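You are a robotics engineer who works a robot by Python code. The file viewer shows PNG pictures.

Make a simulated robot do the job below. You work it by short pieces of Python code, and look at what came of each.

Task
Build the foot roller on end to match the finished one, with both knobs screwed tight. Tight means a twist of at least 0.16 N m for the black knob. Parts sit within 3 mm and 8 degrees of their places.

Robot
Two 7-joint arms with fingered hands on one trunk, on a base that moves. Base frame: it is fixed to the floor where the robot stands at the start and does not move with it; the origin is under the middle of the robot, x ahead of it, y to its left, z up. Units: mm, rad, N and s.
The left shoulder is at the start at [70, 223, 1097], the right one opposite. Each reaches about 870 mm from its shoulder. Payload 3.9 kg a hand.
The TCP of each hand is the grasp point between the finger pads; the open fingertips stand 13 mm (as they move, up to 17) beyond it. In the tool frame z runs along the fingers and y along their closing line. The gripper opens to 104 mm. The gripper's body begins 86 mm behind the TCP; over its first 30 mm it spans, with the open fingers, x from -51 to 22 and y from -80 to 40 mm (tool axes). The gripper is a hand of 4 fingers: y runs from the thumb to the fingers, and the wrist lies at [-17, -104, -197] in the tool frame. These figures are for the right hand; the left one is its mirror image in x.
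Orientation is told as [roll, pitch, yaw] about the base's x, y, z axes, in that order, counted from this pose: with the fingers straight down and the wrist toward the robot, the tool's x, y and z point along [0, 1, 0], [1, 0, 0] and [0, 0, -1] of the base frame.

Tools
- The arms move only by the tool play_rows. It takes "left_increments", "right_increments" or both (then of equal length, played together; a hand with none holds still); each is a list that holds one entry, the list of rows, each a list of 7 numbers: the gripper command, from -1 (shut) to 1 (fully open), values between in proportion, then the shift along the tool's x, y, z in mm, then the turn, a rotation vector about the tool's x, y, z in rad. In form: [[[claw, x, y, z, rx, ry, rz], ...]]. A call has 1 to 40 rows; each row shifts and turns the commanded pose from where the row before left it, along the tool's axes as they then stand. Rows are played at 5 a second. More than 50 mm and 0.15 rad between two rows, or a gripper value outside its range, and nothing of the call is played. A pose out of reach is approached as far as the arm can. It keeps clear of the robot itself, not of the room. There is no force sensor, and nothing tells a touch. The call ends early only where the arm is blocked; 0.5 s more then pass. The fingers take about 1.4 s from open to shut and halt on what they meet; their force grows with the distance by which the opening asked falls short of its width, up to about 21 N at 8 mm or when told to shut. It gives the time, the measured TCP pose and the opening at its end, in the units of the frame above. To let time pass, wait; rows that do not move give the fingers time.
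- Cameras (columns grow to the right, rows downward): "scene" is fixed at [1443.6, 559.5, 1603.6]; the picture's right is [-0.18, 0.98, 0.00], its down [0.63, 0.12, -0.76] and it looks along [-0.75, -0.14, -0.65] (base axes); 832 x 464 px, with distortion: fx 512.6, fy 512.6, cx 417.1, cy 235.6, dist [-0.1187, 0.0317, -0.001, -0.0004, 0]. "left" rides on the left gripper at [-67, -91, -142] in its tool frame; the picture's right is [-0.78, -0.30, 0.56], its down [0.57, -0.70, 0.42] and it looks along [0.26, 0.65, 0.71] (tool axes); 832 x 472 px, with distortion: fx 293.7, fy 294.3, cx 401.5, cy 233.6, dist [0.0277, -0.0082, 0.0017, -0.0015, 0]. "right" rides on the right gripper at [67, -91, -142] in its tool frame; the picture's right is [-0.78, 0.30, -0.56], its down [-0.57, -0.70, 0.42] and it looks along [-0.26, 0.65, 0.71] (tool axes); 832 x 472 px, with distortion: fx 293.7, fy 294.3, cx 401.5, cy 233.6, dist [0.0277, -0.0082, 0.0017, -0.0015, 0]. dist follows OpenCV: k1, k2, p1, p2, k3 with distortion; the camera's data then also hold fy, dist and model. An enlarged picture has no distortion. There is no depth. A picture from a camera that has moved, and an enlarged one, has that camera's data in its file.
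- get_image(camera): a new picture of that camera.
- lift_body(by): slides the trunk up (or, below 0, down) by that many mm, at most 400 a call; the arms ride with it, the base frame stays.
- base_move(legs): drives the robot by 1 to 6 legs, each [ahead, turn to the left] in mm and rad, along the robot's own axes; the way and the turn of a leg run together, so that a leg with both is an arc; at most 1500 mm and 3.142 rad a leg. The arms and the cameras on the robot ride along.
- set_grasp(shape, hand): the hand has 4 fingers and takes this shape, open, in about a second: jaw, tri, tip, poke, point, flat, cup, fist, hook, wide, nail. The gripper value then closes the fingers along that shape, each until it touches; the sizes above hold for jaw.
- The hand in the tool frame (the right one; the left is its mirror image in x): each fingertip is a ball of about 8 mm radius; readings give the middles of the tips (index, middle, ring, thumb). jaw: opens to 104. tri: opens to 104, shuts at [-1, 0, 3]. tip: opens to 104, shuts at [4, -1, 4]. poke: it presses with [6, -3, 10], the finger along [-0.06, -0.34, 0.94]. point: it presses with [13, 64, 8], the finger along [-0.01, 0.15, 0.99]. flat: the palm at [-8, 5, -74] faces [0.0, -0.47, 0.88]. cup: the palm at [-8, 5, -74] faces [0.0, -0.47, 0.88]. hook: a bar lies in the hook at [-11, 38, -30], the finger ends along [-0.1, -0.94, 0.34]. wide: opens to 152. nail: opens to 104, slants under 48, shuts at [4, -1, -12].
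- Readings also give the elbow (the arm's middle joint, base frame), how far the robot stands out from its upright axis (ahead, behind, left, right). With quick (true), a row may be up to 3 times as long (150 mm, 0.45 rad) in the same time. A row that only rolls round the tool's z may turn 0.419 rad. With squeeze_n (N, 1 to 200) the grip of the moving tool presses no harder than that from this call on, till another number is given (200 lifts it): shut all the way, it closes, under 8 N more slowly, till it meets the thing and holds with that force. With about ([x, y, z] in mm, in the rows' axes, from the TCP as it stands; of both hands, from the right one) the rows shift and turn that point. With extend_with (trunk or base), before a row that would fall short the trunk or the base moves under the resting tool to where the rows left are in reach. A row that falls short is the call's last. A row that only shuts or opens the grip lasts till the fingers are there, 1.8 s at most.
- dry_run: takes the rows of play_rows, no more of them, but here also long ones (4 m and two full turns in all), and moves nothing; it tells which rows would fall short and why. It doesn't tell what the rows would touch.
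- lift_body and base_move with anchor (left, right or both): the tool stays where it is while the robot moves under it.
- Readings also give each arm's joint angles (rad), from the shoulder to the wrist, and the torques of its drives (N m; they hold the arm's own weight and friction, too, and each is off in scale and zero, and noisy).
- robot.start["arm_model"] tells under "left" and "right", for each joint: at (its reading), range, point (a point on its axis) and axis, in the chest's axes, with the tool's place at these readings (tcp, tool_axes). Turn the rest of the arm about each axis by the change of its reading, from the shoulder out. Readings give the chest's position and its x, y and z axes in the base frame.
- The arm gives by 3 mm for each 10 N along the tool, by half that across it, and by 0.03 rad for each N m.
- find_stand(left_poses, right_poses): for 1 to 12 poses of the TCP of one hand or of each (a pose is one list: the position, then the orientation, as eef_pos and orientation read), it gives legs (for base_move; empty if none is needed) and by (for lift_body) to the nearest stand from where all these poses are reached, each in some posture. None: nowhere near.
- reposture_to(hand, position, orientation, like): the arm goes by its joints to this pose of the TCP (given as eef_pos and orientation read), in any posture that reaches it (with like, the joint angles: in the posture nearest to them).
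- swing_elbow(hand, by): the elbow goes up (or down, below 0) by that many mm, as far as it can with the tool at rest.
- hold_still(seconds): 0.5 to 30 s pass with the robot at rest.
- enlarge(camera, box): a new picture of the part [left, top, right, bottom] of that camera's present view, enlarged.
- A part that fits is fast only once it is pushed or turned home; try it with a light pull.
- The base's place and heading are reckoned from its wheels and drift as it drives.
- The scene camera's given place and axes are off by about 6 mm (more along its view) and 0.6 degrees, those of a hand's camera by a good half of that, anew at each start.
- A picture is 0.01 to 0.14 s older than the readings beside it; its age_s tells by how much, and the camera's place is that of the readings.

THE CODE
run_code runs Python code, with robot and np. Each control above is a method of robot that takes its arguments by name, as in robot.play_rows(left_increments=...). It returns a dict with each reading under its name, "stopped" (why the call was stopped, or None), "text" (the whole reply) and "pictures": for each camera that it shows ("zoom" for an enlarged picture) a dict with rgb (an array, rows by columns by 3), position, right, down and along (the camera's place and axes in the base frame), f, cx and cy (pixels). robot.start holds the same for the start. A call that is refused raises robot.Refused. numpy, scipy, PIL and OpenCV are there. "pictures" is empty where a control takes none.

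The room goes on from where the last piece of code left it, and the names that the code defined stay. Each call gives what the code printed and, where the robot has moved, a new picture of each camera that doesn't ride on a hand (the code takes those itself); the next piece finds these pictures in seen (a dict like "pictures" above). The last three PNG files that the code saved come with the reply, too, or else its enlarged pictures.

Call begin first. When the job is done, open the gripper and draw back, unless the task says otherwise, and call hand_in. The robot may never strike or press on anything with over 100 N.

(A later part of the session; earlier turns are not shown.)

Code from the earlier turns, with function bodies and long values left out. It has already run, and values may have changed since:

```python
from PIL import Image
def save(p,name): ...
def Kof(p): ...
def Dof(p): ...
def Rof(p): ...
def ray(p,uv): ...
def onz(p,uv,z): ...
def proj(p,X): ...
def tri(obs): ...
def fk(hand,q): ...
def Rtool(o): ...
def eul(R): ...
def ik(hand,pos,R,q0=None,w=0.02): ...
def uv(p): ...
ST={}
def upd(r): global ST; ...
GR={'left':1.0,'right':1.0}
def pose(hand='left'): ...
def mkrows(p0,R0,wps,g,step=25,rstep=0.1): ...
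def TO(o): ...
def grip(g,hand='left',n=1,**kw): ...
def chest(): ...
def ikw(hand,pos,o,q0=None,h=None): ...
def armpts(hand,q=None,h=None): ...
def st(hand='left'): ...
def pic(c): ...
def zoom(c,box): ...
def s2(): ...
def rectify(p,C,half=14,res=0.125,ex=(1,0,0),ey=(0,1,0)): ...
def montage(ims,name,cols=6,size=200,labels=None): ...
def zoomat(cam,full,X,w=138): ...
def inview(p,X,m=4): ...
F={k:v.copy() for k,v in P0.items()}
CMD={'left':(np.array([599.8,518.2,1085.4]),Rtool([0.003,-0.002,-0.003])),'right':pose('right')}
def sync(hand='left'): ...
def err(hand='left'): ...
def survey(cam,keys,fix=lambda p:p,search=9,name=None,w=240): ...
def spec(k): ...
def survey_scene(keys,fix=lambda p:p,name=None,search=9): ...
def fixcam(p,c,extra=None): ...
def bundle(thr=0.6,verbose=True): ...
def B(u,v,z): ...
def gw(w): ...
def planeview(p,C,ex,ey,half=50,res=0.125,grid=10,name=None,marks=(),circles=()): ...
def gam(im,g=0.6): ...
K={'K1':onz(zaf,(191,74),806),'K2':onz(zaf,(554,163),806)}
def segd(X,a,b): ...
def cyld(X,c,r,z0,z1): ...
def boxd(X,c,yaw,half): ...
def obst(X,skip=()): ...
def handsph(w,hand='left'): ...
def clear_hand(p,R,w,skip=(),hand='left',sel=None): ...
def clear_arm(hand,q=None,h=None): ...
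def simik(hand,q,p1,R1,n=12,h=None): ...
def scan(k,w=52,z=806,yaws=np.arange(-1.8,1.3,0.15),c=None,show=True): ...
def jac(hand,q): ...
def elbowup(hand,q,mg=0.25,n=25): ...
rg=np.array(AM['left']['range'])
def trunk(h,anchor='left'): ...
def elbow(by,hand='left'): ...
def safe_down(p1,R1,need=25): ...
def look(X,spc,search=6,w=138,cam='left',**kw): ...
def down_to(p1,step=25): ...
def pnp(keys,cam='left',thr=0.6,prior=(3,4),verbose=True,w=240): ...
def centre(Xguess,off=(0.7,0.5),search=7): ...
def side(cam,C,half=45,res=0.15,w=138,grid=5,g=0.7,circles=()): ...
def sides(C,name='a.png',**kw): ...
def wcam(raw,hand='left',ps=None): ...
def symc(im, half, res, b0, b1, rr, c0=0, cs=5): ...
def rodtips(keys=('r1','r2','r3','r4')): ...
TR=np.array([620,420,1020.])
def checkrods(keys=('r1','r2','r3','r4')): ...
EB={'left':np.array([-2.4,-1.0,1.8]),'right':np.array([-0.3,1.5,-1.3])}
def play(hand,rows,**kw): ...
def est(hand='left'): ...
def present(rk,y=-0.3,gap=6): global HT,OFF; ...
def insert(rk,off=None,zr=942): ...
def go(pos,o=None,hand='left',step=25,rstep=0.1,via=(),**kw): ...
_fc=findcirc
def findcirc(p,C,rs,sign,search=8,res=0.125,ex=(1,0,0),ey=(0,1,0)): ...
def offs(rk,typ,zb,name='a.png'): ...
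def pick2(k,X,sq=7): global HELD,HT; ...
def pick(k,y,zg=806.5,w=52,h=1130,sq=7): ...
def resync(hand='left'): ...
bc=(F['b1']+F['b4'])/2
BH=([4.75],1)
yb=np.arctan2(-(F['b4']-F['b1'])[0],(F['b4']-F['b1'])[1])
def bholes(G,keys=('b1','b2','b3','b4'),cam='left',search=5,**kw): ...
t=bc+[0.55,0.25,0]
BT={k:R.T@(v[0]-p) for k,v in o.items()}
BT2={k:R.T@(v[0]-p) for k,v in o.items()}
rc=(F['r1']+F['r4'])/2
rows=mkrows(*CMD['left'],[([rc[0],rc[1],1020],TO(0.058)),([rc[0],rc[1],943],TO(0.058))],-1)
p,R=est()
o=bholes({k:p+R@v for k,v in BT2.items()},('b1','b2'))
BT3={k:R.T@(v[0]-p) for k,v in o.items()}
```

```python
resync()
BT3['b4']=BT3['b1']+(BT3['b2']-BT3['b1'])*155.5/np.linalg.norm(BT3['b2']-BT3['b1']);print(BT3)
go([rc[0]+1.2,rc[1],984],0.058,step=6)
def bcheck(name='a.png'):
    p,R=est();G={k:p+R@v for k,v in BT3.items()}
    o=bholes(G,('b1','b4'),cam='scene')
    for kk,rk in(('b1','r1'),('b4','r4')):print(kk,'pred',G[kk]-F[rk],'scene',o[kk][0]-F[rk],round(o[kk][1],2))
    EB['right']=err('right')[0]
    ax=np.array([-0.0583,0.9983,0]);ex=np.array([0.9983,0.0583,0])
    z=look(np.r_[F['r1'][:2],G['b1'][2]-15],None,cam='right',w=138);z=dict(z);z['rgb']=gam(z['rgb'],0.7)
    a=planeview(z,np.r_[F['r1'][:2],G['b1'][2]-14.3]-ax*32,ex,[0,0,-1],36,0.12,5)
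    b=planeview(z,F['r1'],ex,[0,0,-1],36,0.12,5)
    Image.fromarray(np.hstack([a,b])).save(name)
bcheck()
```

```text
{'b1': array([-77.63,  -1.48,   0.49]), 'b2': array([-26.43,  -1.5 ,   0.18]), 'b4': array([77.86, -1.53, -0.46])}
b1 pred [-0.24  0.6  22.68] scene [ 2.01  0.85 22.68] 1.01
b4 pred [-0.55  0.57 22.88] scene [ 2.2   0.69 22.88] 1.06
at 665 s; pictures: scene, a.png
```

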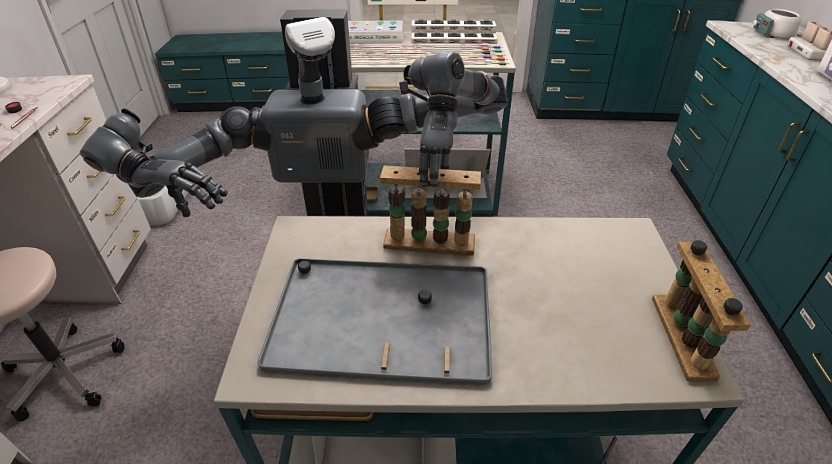

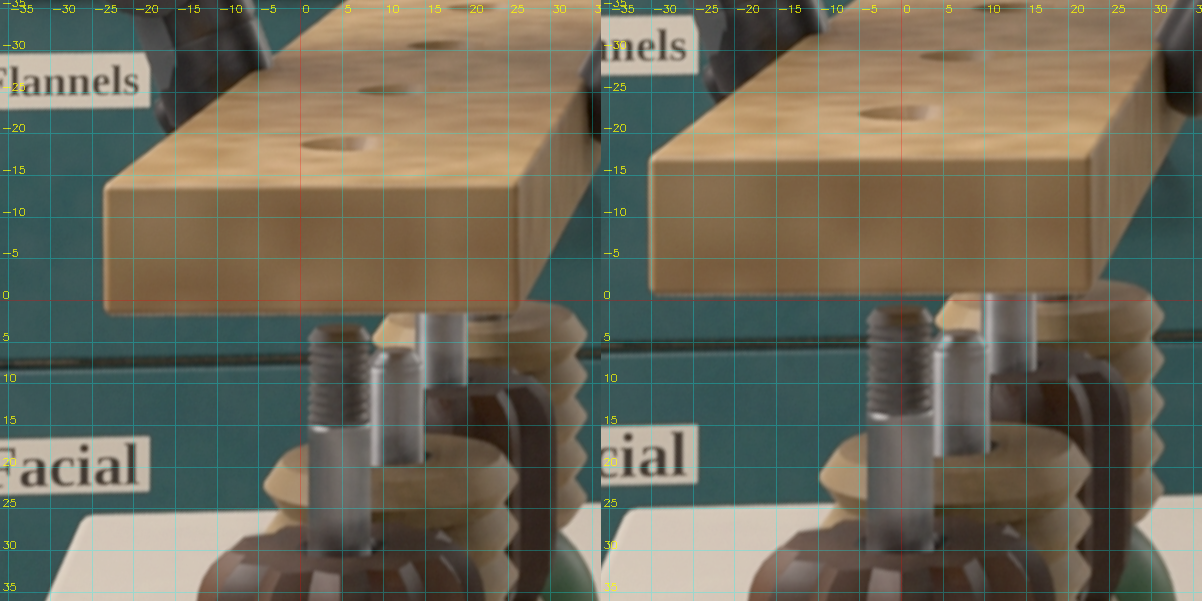

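```python
go(CMD['left'][0]+[0,-0.4,0])
go(CMD['left'][0]+[0,0,-16],step=2);print(err(),ST['left_fingertips'])
p,R=est();o=bholes({k:p+R@v for k,v in BT3.items()},('b1','b2'));d=[R.T@(v[0]-p)-BT3[k] for k,v in o.items()];print(d,[v[1] for v in o.values()])
assert np.abs(d).max()<1.5
go(CMD['left'][0]+[0,0,-12],step=2);print(err(),ST['left_fingertips'])
bcheck();checkrods(('r1','r4'))
```

```text
(array([ 0.81, -1.06, -0.3 ]), array([-4.93, -1.29,  2.  ])) [[-8.7, 30.1, 4.1], [11.1, 30.2, 3.4], [29.2, -4.3, -64.3], [1.7, -30.5, 2.7]]
[array([ 0.15, -0.37, -0.  ]), array([ 0.26, -0.11, -0.  ])] [0.8976606130599976, 0.794340968132019]
(array([-0.09, -0.26,  1.4 ]), array([-4.93, -1.29,  2.  ])) [[-8.7, 30.1, 4.1], [11.1, 30.2, 3.4], [29.2, -4.3, -64.3], [1.7, -30.5, 2.7]]
b1 pred [ 0.09 -0.64 -4.73] scene [ 1.34 -0.26 -4.73] 0.74
b4 pred [-0.22 -0.67 -4.53] scene [ 1.03 -0.3  -4.53] 0.77
rods  r1:[0.4 0.1](0.84) r4:[0.4 0. ](0.84)
at 669 s; pictures: scene, a.png
```

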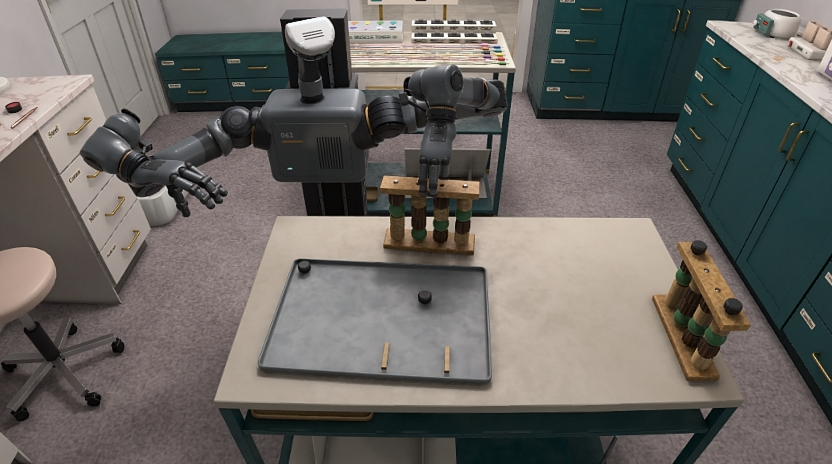

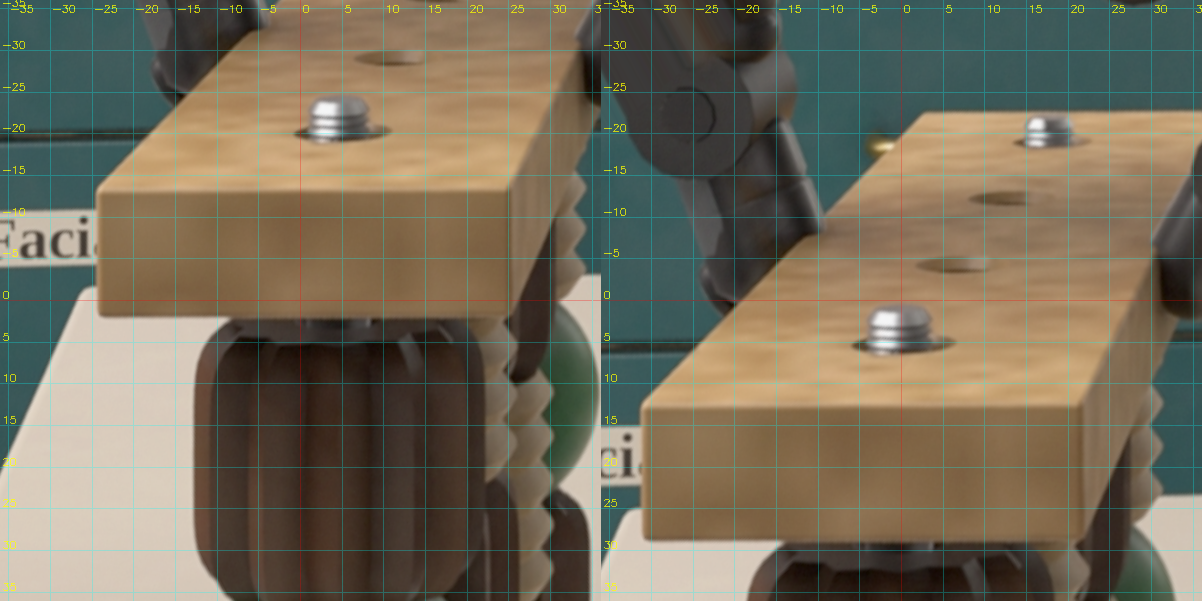

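```python
go(CMD['left'][0]+[0,0,-8],step=2);print(err())
grip(gw(66),n=2);p=CMD['left'][0];go([p[0],p[1],1020],step=12);go([600,560,1040],-0.3)
checkrods(('r1','r4'))
z=look([510,420,900],None,cam='scene',w=150);save(z,'a.png')
for kk,rk in(('b1','r1'),('b2','r2'),('b3','r3'),('b4','r4')):
    X,r,sc,vis=findcirc(z,np.r_[F[rk][:2],948],[6.0,6.25],1,4);print(kk,X-F[rk],sc)
sides(np.r_[F['r1'][:2],947],name='b.png',half=30,res=0.1,grid=5)
sides(np.r_[K['K1'][:2],796],name='c.png',half=30,res=0.1,grid=5)
```

```text
(array([-0.09, -0.76,  0.4 ]), array([-4.93, -1.29,  2.  ]))
rods  r1:[0.4 0.1](0.78) r4:[0.4 0. ](0.86)
b1 [ -0.12  -0.75 -12.99] 0.8611867427825928
b2 [ 0.38 -0.62  0.71] 0.8859269618988037
b3 [ 0.38 -0.5   0.76] 0.9421892762184143
b4 [ -0.38  -0.62 -12.96] 0.8285117745399475
at 675 s; pictures: scene, a.png, b.png, c.png
```

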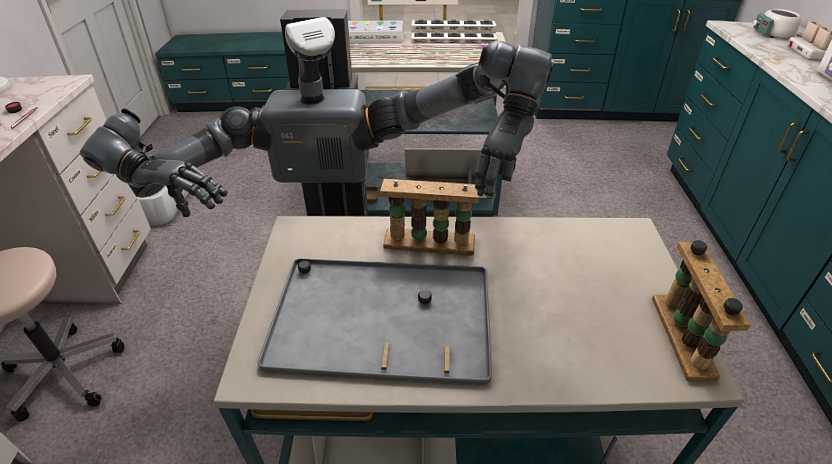

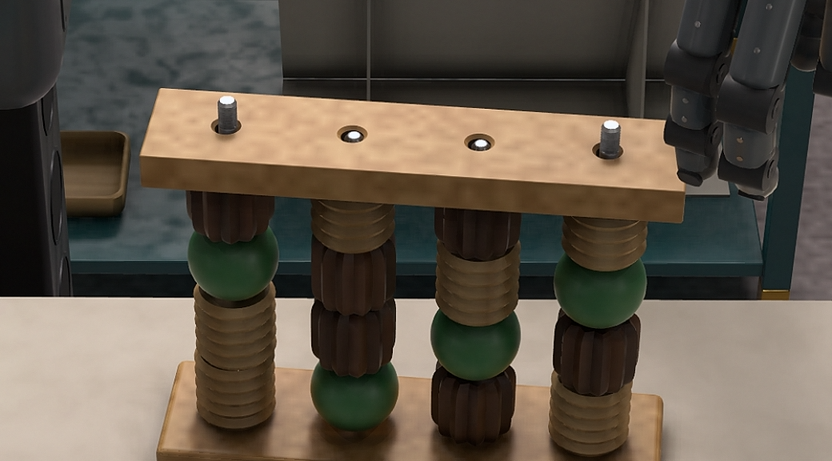

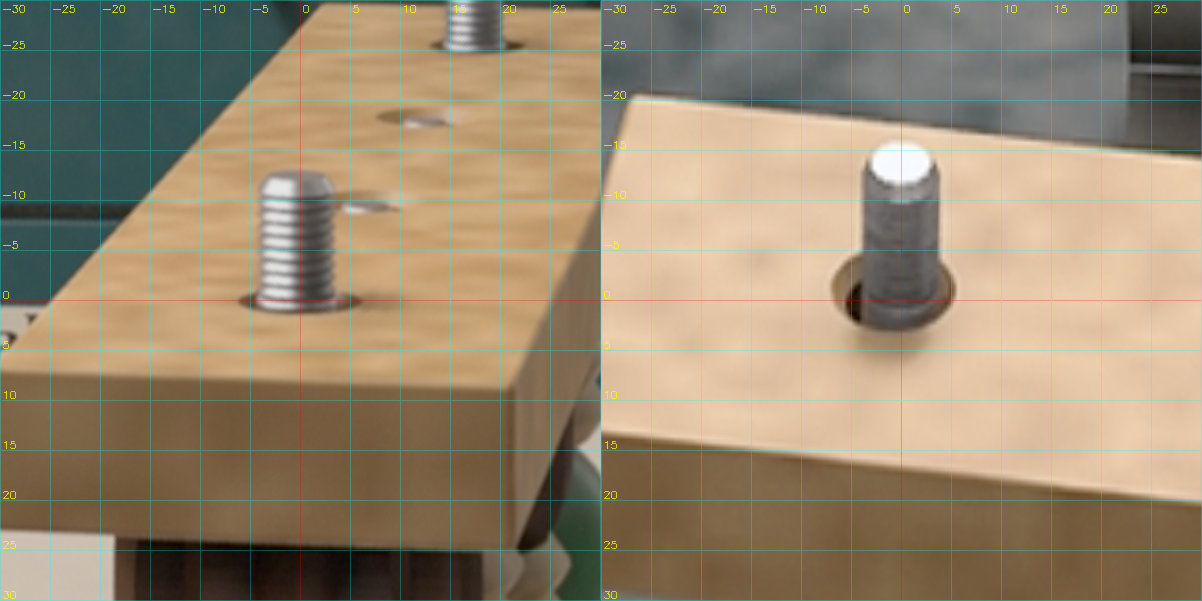

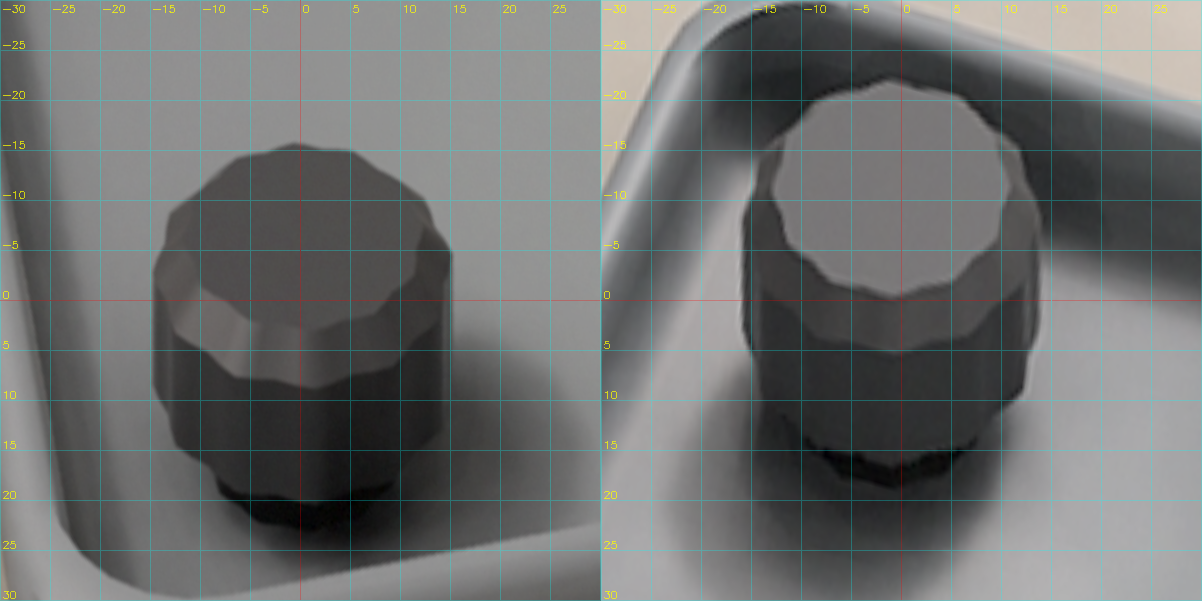

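```python
KTOP=([11.3,11.6,11.9],-1)
for kk in K:
    ob=[]
    for cam in('scene','right','left'):
        try:
            X,sc,vis,z=look(np.r_[K[kk][:2],807],KTOP,5,cam=cam)
            print(kk,cam,X,sc);Image.fromarray(gam(vis)).save('k.png')
            if sc>0.2:ob.append((z,proj(z,X)[0]))
        except Exception as ex:print(ex)
    if len(ob)>1:print(tri(ob))
# model knob
zm=look([790,1035,960],None,cam='right',w=138);save(zm,'a.png')
for k in('r1','r4'):
  for h in (900,1000):
    s=f'{k} {h}:'
    q=np.array(ST['left_joint angles']);q,e=simik('left',q,[F[k][0],F[k][1],970],TO(-0.3),h=h);q00=q.copy()
    for ys in (np.arange(0,1.9,0.3),np.arange(-0.6,-2.8,-0.3)):
      q=q00.copy()
      for y in ys:
        q,e=simik('left',q,[F[k][0],F[k][1],970],TO(y),h=h,n=4);m=np.minimum(q-rg[:,0],rg[:,1]-q)
        s+=f' {y:.1f}:e{e:.0f},m{m.min():.2f}j{m.argmin()+1}'
    print(s)
```

```text
K1 scene [660.27 154.24 807.  ] 0.8357903361320496
K1 right [663.02 152.24 807.  ] 0.009050866588950157
K1 left [655.52 156.74 807.  ] 0.07794560492038727
K2 scene [704.79 441.39 807.  ] 0.7706813812255859
K2 right [700.92 444.51 807.  ] -0.0022572744637727737
K2 left [699.54 443.01 807.  ] 0.20906737446784973
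(array([701.53, 441.58, 803.4 ]), [0.6, 0.6])
r1 900: 0.0:e0,m0.16j4 0.3:e0,m0.12j4 0.6:e0,m0.12j4 0.9:e0,m0.15j4 1.2:e0,m0.07j6 1.5:e13,m0.00j6 1.8:e30,m0.00j6 -0.6:e0,m0.34j4 -0.9:e0,m0.47j5 -1.2:e0,m0.29j5 -1.5:e0,m0.16j5 -1.8:e0,m0.08j5 -2.1:e0,m0.04j5 -2.4:e13,m0.00j6 -2.7:e64,m0.00j6
r1 1000: 0.0:e38,m0.00j4 0.3:e63,m0.00j4 0.6:e59,m0.00j4 0.9:e32,m0.00j4 1.2:e0,m0.02j4 1.5:e0,m0.11j6 1.8:e0,m0.04j6 -0.6:e0,m0.13j4 -0.9:e0,m0.26j4 -1.2:e0,m0.40j5 -1.5:e0,m0.25j5 -1.8:e0,m0.16j5 -2.1:e0,m0.12j5 -2.4:e0,m0.13j5 -2.7:e0,m0.08j6
r4 900: 0.0:e0,m0.44j4 0.3:e0,m0.35j4 0.6:e0,m0.30j4 0.9:e0,m0.26j6 1.2:e0,m0.11j6 1.5:e16,m0.00j6 1.8:e64,m0.00j6 -0.6:e0,m0.51j6 -0.9:e0,m0.41j6 -1.2:e0,m0.28j6 -1.5:e0,m0.12j6 -1.8:e14,m0.00j6 -2.1:e75,m0.00j6 -2.4:e121,m0.00j6 -2.7:e135,m0.00j6
r4 1000: 0.0:e0,m0.24j4 0.3:e0,m0.16j4 0.6:e0,m0.11j4 0.9:e0,m0.10j4 1.2:e0,m0.14j4 1.5:e0,m0.13j6 1.8:e0,m0.00j6 -0.6:e0,m0.40j2 -0.9:e0,m0.51j2 -1.2:e0,m0.39j5 -1.5:e0,m0.28j5 -1.8:e0,m0.19j6 -2.1:e0,m0.06j6 -2.4:e17,m0.00j6 -2.7:e42,m0.00j6
at 675 s; pictures: k.png, a.png
```

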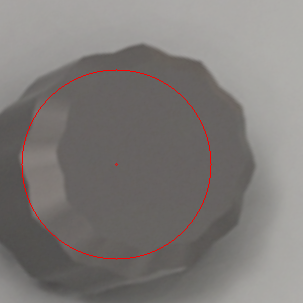

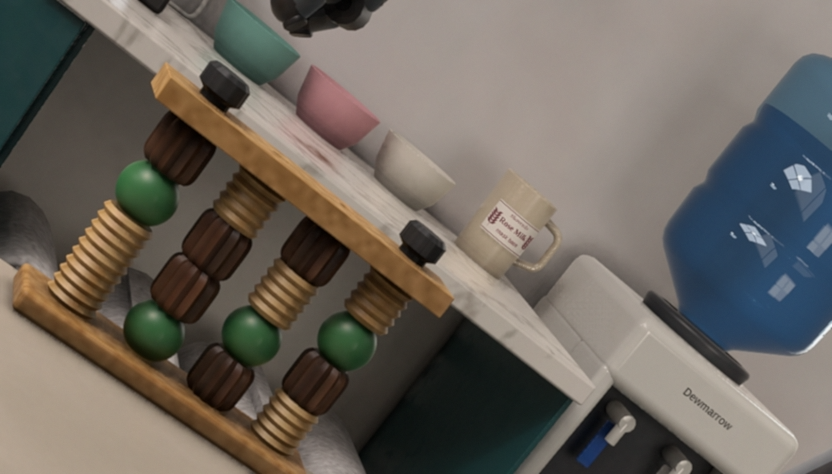

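```python
K['K1']=np.array([660.3,154.3,807.]);K['K2']=np.array([704.8,441.4,807.])
def obst(X,skip=(),_o=obst):
    d=_o(X,skip)
    if 'top' not in skip:d['top']=boxd(X,np.r_[rc[:2],940],0.058,np.array([25,110.5,8]))
    return d
go(TR);trunk(1130);resync()
o=scan('K2',w=46,z=802.5,c=K['K2'],yaws=np.arange(-1.8,1.3,0.3))
y=-1.2;grip(gw(46));k='K2'
print(clear_hand(np.r_[K[k][:2],802.5],TO(y),46,[k],sel='b'))
assert clear_hand(np.r_[K[k][:2],802.5],TO(y),46,[k],sel='b')[0]>25
go([K[k][0],K[k][1],1020],y)
if safe_down(np.r_[K[k][:2],802],TO(y))[0]<50:elbow(150)
down_to([K[k][0],K[k][1],828]);st();print(EB)
z=look(K[k],None);z2=dict(z);z2['rgb']=gam(z['rgb'],0.6);save(z2,'a.png')
planeview(z2,K[k],[1,0,0],[0,1,0],22,0.07,5,'b.png',circles=[(0,0,11.8)]);
```

```text
K2 [-1.5 f78rim b71 a58 m0.29] [-1.2 f81rim b47 a55 m0.28] [-0.9 f70rim b32 a49 m0.35] [-0.6 f61rim b26 a39 m0.56] [-0.3 f55rim b30 a33 m0.38] [0.0 f53rim b34 a24 m0.43] [0.3 f53rim b32 a24 m0.42] [0.6 f57rim b38 a29 m0.39] [0.9 f63rim b51 a40 m0.38] [1.2 f72rim b72 a53 m0.41]
(47.306830340770645, 'top')
left [705.2 441.1 829.1] [-0.004, -0.001, -1.196] w 45.6 q [ 1.36  1.1  -1.59  1.07  2.5  -1.09 -1.42] el [363.0, 479.3, 1155.2] h 1129.6
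{'left': array([-0.06, -0.3 ,  0.57]), 'right': array([-1.62,  1.39, -5.7 ])}
at 689 s; pictures: scene, a.png, b.png
```

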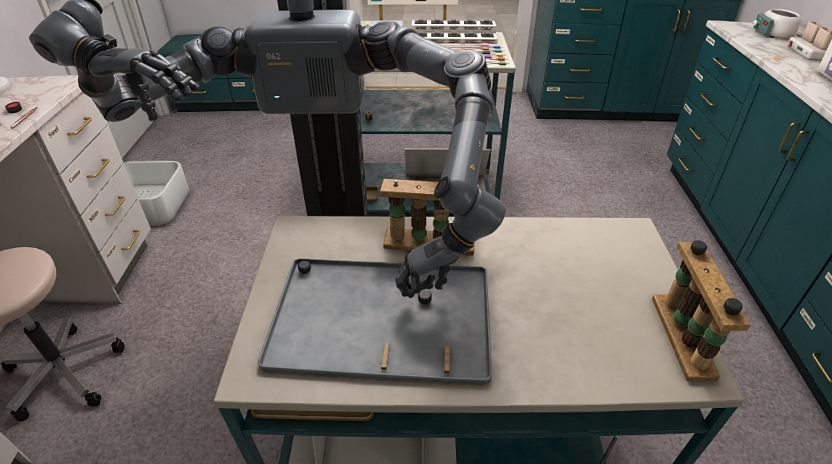

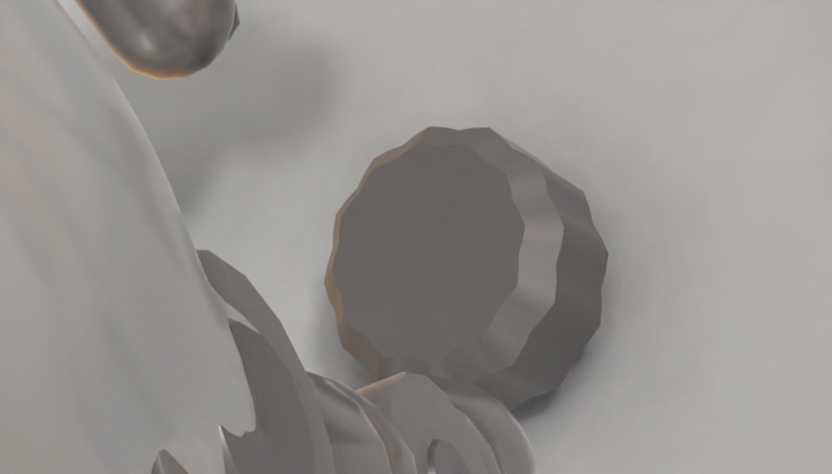

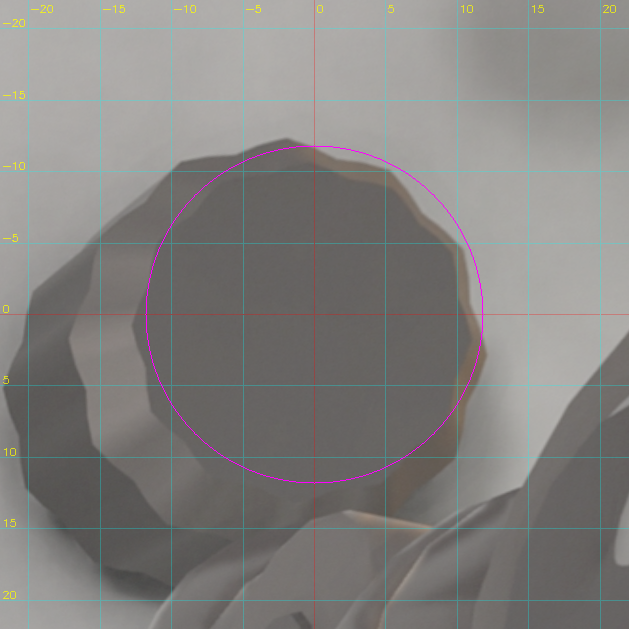

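```python
def kfind(X,search=4,cam='left'):
    z=look(X,None,cam=cam);z=dict(z);z['rgb']=gam(z['rgb'],0.7)
    a=max([_fc(z,X,[11.3,11.55],s,search) for s in((1,) if cam=='left' else (-1,))],key=lambda t:t[2])
    return a[0],a[2],a[3]
X,sc,vis=kfind(K[k]);print(X-K[k],sc)
p,R=est();d=X-p-R@np.array([0.7,-0.5,0]);d[2]=0
p=CMD['left'][0]+d;go([p[0],p[1],822]);go([p[0],p[1],802.5-EB['left'][2]],step=5)
X,sc,v1=kfind(X);p,R=est();print(R.T@(X-p),sc)
grip(-1,squeeze_n=10);X,sc,v2=kfind(X);p,R=est();KT=R.T@(X-p);print(KT,sc,ST['left_gripper_width'],ST['left_fingertips'])
go(CMD['left'][0]+[0,0,30],step=6);p,R=est();X,sc,v3=kfind(p+R@KT);KT=R.T@(X-p);print(KT,sc,ST['left_gripper_width'])
montage([vis,v1,v2,v3],'a.png',cols=4,size=280)
```

```text
[-1.38 -0.38  0.  ] 0.2469252198934555
[ 1.66 -0.72 -4.73] 0.30047643184661865
[-0.11  1.34 -4.98] 0.23507921397686005 22.6 [[-8.1, 16.0, 4.5], [11.2, 18.0, 4.3], [30.2, -6.8, -54.4], [-0.2, -22.5, 2.7]]
[-0.04  1.5  -4.98] 0.24091245234012604 20.5
at 694 s; pictures: scene, a.png
```

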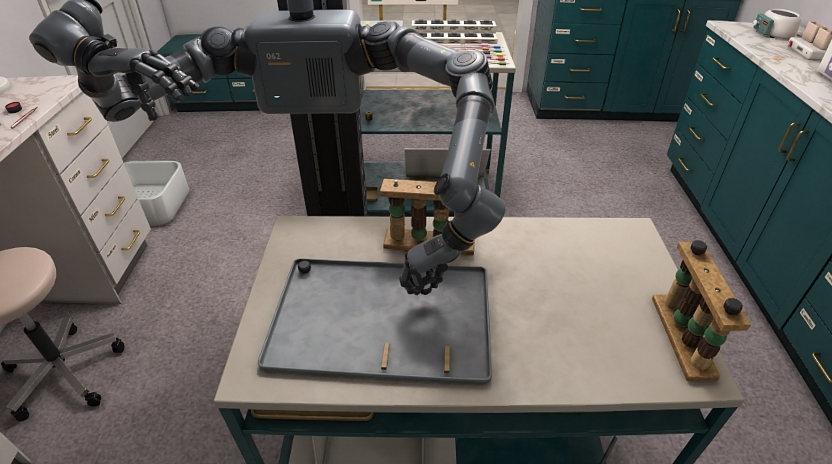

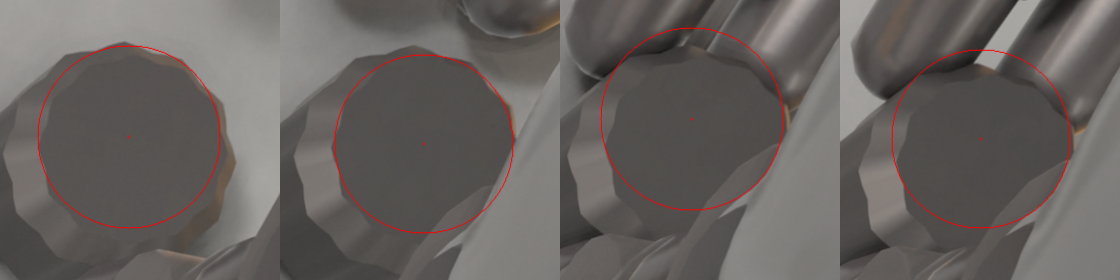

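```python
KT=np.array([1.8,-1.2,-4.8]);del K['K2']
p=CMD['left'][0];go([p[0],p[1],1020]);go(TR,-0.6);trunk(920);resync()
def over(rk,y,z,step=10,kt=None):
    kt=KT if kt is None else kt
    t=np.r_[F[rk][:2],0]-TO(y)@np.r_[kt[:2],0]-EB['left']*[1,1,0];t[2]=z-EB['left'][2]
    go(t,y,step=step)
go([F['r4'][0],F['r4'][1],1020],-0.6);over('r4',-0.6,992);over('r4',-0.6,984,4);st();print(EB)
def kview(rk,name='a.png',dz=8,half=26,res=0.085):
    EB['right']=err('right')[0]
    sides(F[rk]+[0,0,dz],name=name,half=half,res=res,grid=5,g=0.55)
kview('r4')
```

```text
left [507.8 495.8 984.7] [-0.003, 0.001, -0.596] w 20.9 q [ 2.02  2.03 -1.47  1.84  2.27 -1.46 -0.42] el [117.0, 522.7, 1030.6] h 921.0
{'left': array([ 0.94, -1.72,  0.31]), 'right': array([-1.62,  1.39, -5.7 ])}
at 704 s; pictures: scene, a.png
```

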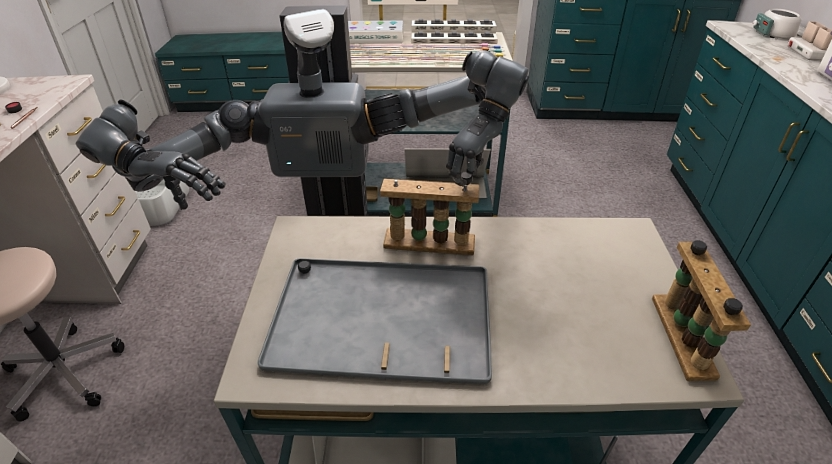

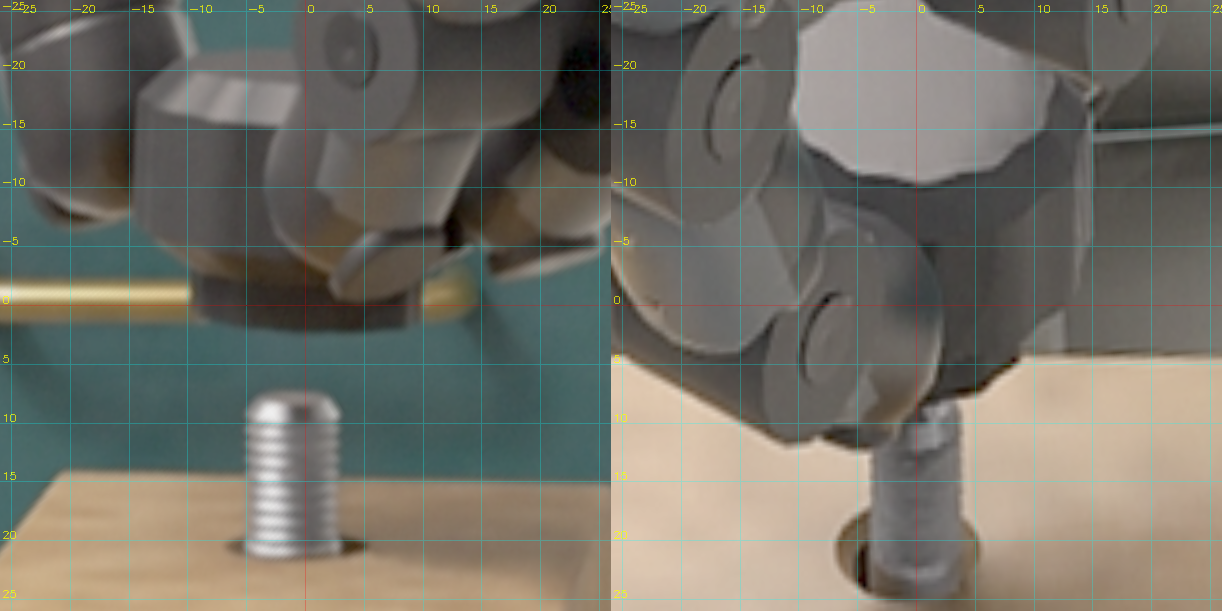

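```python
KT=KT+np.r_[(TO(-0.6).T@np.array([0.6,-0.1,0]))[:2],0];print(KT)
def arc(rk,y0,y1,z0,z1,rstep=0.14,kt=None,g=None,**kw):
    kt=KT if kt is None else kt
    p,R=CMD['left'];C=p+R@np.r_[kt[:2],0]
    n=int(np.ceil(abs(y1-y0)/rstep));wps=[]
    for t in np.linspace(0,1,n+1)[1:]:
        Rn=TO(y0+(y1-y0)*t);pn=C-Rn@np.r_[kt[:2],0];pn[2]=p[2]+(z1-z0)*t;wps.append((pn,Rn))
    return play('left',mkrows(p,R,wps,GR['left'] if g is None else g,50,rstep+1e-3),**kw)
arc('r4',-0.6,0.6,0,0);st();print(EB,err());over('r4',0.6,983,4);print(EB)
kview('r4');print(ST['text'])
```

```text
[ 2.06 -0.65 -4.8 ]
left [510.8 496.3 984. ] [-0.002, 0.001, 0.606] w 20.9 q [ 1.93  2.08 -1.36  2.22  1.6  -1.54  0.97] el [104.1, 518.1, 1027.6] h 919.0
{'left': array([ 1.43, -2.03,  0.17]), 'right': array([-1.52,  1.39, -5.3 ])} (array([ 2.04, -2.41, -0.  ]), array([-2.21, -0.31,  6.  ]))
{'left': array([ 0.96, -1.6 ,  0.53]), 'right': array([-1.52,  1.39, -5.3 ])}
time_s: 707.5
left_eef_pos: [507.7, 498.4, 983.8]
left_orientation: [-0.001, 0.001, 0.603]
left_gripper_width: 20.9
left_shape: tri
left_fingertips: [[-8.1, 16.0, 4.5], [11.2, 18.0, 4.3], [30.1, -3.5, -65.7], [0.2, -21.4, 3.5]]
left_joint angles: [1.929, 2.084, -1.358, 2.225, 1.602, -1.541, 0.969]
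left_joint torques: [6.93, -1.24, 6.92, -5.8, -1.03, 0.25, 0.1]
left_elbow: [101.6, 516.1, 1028.0]
right_eef_pos: [704.1, -27.6, 1005.7]
right_orientation: [0.003, -0.552, 1.499]
right_gripper_width: 103.6
right_shape: jaw
right_fingertips: [[12.3, 58.6, 2.8], [-11.0, 60.3, 3.6], [-35.1, 59.3, 0.5], [0.0, -60.1, 1.0]]
right_joint angles: [0.955, 1.04, -0.089, 1.735, 2.058, -1.351, -0.424]
right_joint torques: [15.26, 7.0, 6.83, 1.35, -0.06, 0.84, 0.1]
right_elbow: [477.0, -360.2, 891.0]
left joints allow a turn about the tool's z of: [2.269, -0.698]
trunk travel left (down, up): [-372.0, 568.0]
robot x, y, heading: [128.8, 20.8, 0.169]
stands out: [615.0, 243.0, 569.0, 514.0]
chest position: [129.7, 22.2, 919.0]
chest axes: [[0.9856, 0.169, -0.0001], [-0.169, 0.9856, 0.0], [0.0001, 0.0001, 1.0]]
at 707 s; pictures: scene, a.png
```

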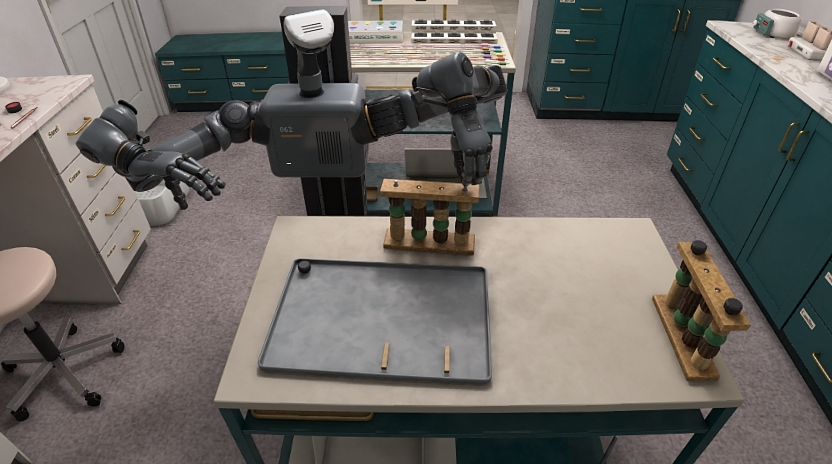

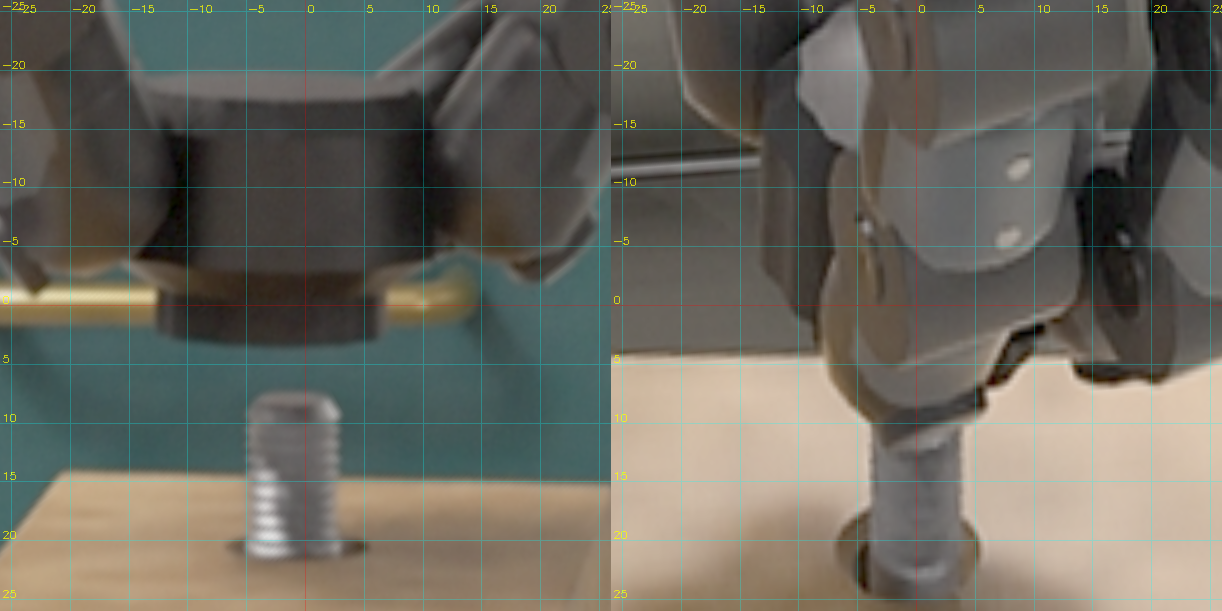

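```python
def ktool(name='a.png',zt=None,c=None):
    p,R=est();zt=KT[2] if zt is None else zt;c=KT if c is None else c
    z=look(p+R@np.r_[0,0,zt],None,w=150);z=dict(z);z['rgb']=gam(z['rgb'],0.5)
    im=planeview(z,p+R@np.r_[0,0,zt],R[:,0],-R[:,1],20,0.06,2,None,circles=[(c[0],-c[1],11.8)])
    if name:Image.fromarray(im).save(name)
    return im
ktool(c=(3.2,-1.2));
```

```text
at 707 s; pictures: a.png
```

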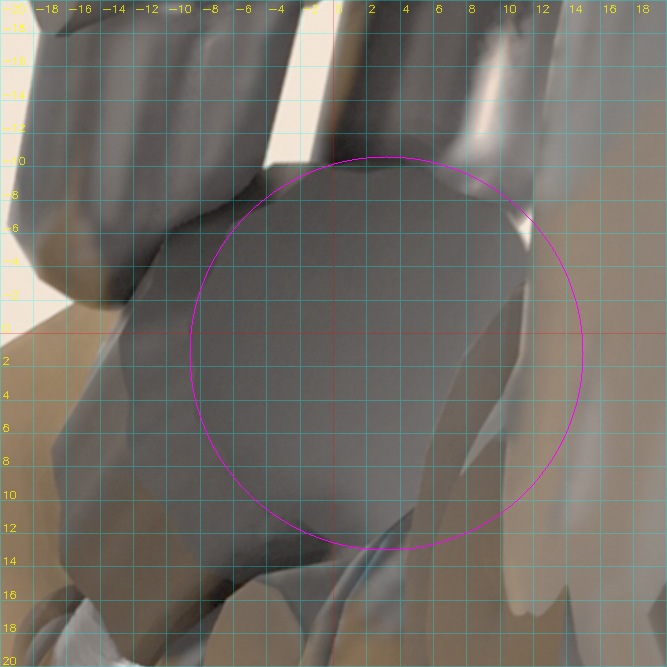

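```python
KT=np.array([3.3,-0.8,-4.8])
go(CMD['left'][0]+[2.0,-1.4,-3],step=3)
kview('r4');p,R=est();print(p+R@KT-F['r4'],CMD['left'][0],ST['left_joint torques'])
```

```text
[ 0.61  0.42 23.81] [509.32 498.08 979.83] [6.96, -1.73, 6.97, -5.27, -1.03, 0.22, 0.12]
at 708 s; pictures: scene, a.png
```

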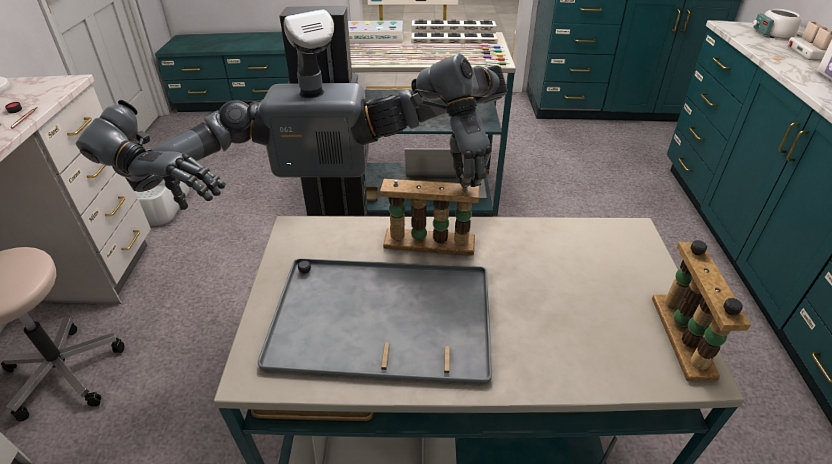

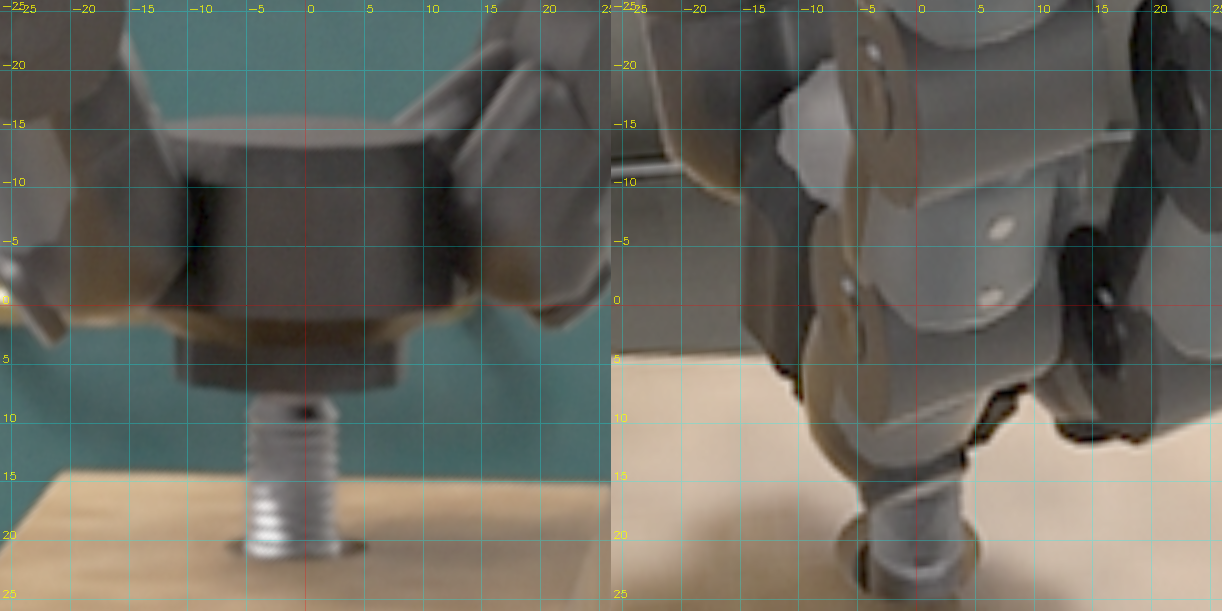

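```python
def kside(rk,half=22,res=0.11,dz=0,cam='right'):
    EB['right']=err('right')[0]
    return side(cam,F[rk]+[0,0,dz],half,res,grid=5,g=0.55)[0]
ims=[]
go(CMD['left'][0]+[0.4,0,0])
for dz in (3,2,1.5):
    go(CMD['left'][0]-[0,0,dz],step=1);print(CMD['left'][0],err()[0],ST['left_joint torques'],ST['left_fingertips'])
    ims.append(kside('r4'))
Image.fromarray(np.hstack(ims)).save('a.png')
```

```text
[509.72 498.08 976.83] [ 0.18 -1.78  1.87] [6.54, -1.06, 6.81, -5.35, -1.04, 0.3, 0.12] [[-7.5, 14.7, 3.0], [11.1, 16.7, 4.4], [30.1, -3.5, -65.7], [0.2, -21.7, 2.3]]
[509.72 498.08 974.83] [ 0.18 -1.78  0.37] [6.36, -1.18, 6.83, -5.21, -0.94, 0.32, 0.1] [[-7.5, 14.7, 3.0], [11.1, 16.7, 4.4], [30.1, -3.5, -65.7], [0.2, -21.7, 2.3]]
[509.72 498.08 973.33] [0.18 0.02 1.37] [6.49, -1.04, 6.82, -5.18, -0.96, 0.34, 0.15] [[-7.5, 14.7, 3.0], [11.1, 16.7, 4.4], [30.1, -3.5, -65.7], [0.2, -21.7, 2.3]]
at 711 s; pictures: scene, a.png
```

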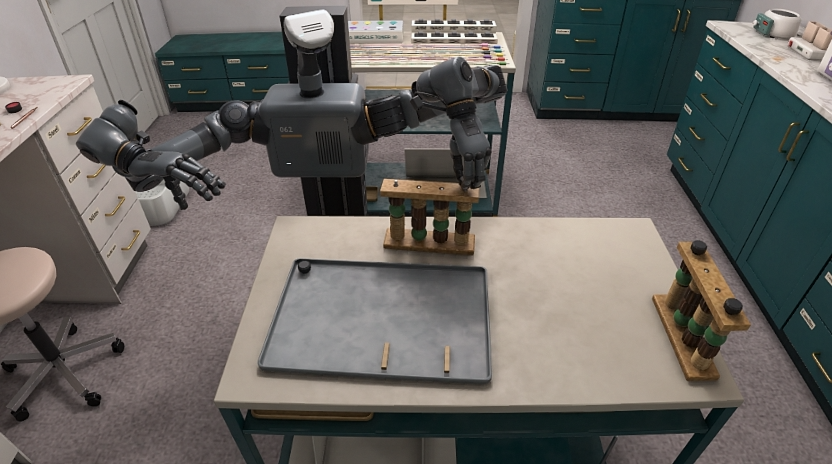

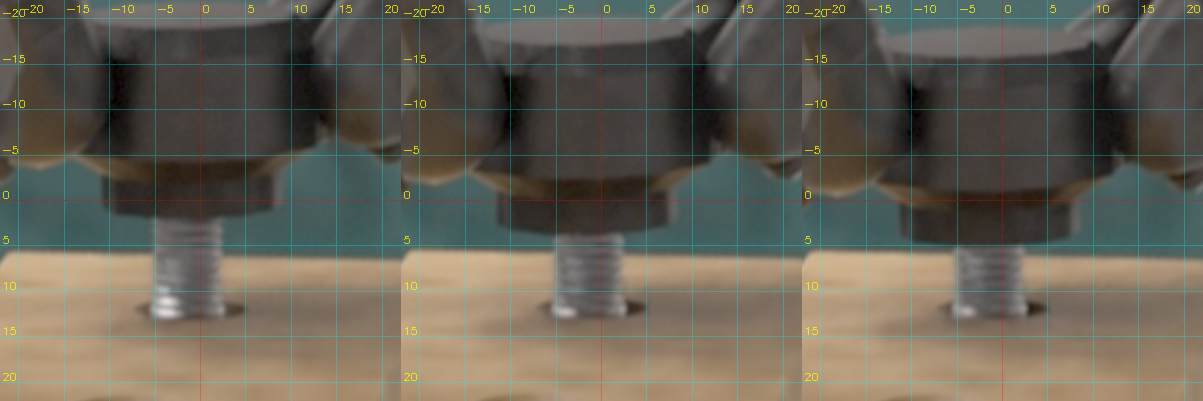

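```python
ims=[]
for dz in (1.2,1.2):
    go(CMD['left'][0]-[0,0,dz],step=1);print(CMD['left'][0],err()[0],ST['left_joint torques'],ST['left_fingertips'])
    ims.append(kside('r4'))
Image.fromarray(np.hstack(ims)).save('a.png')
```

```text
[509.72 498.08 972.13] [-0.12 -0.08 -0.53] [7.45, -1.34, 7.58, -4.78, -0.75, 0.32, 0.18] [[-7.5, 14.7, 3.0], [11.1, 16.7, 4.4], [30.1, -3.5, -65.7], [0.2, -21.7, 2.3]]
[509.72 498.08 970.93] [-0.02 -0.18  0.47] [6.44, -2.56, 6.78, -4.46, -0.82, 0.54, 0.21] [[-7.5, 14.7, 3.0], [11.1, 16.7, 4.4], [30.1, -3.5, -65.7], [0.2, -21.7, 2.3]]
at 713 s; pictures: scene, a.png
```

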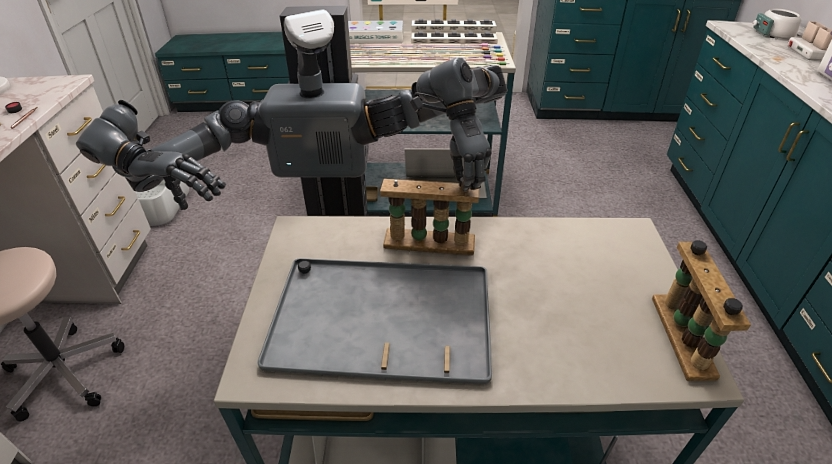

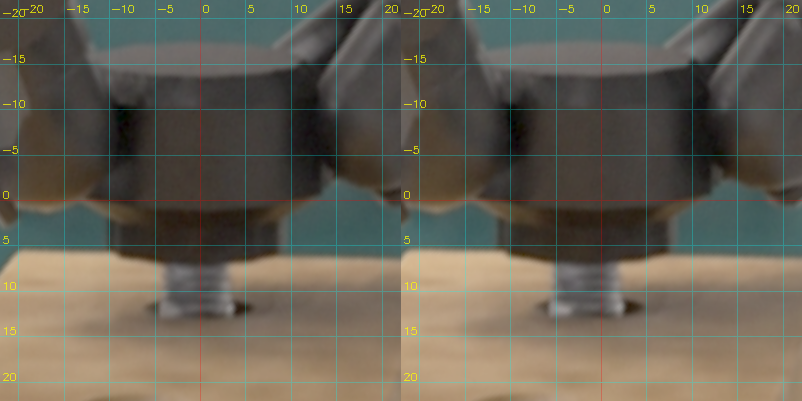

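```python
ims=[]
for y0,y1 in ((0.6,0.0),(0.0,-0.6),(-0.6,-1.3)):
    arc('r4',y0,y1,0,-0.15,rstep=0.1);print(y1,CMD['left'][0],err(),ST['left_joint torques'],ST['left_gripper_width'])
    ims.append(kside('r4'))
Image.fromarray(np.hstack(ims)).save('a.png');checkrods(('r1',))
```

```text
0.0 [507.99 497.06 970.78] (array([ 1.31, -2.26,  1.32]), array([-2.,  2.,  2.])) [6.72, -4.5, 6.91, -4.3, -0.32, 0.71, 0.14] 18.5
-0.6 [505.99 497.18 970.63] (array([ 1.11, -1.28, -0.03]), array([-0.03, -3.61,  8.  ])) [7.6, -4.25, 8.45, -3.96, -0.14, 0.72, 0.16] 20.3
-1.3 [504.23 498.7  970.48] (array([ 0.57, -2.  ,  1.22]), array([-7.44, -3.11,  1.  ])) [9.44, -2.92, 8.2, -3.21, 0.84, 0.09, 0.12] 20.1
rods  r1:[0.8 0. ](0.79)
at 718 s; pictures: scene, a.png
```

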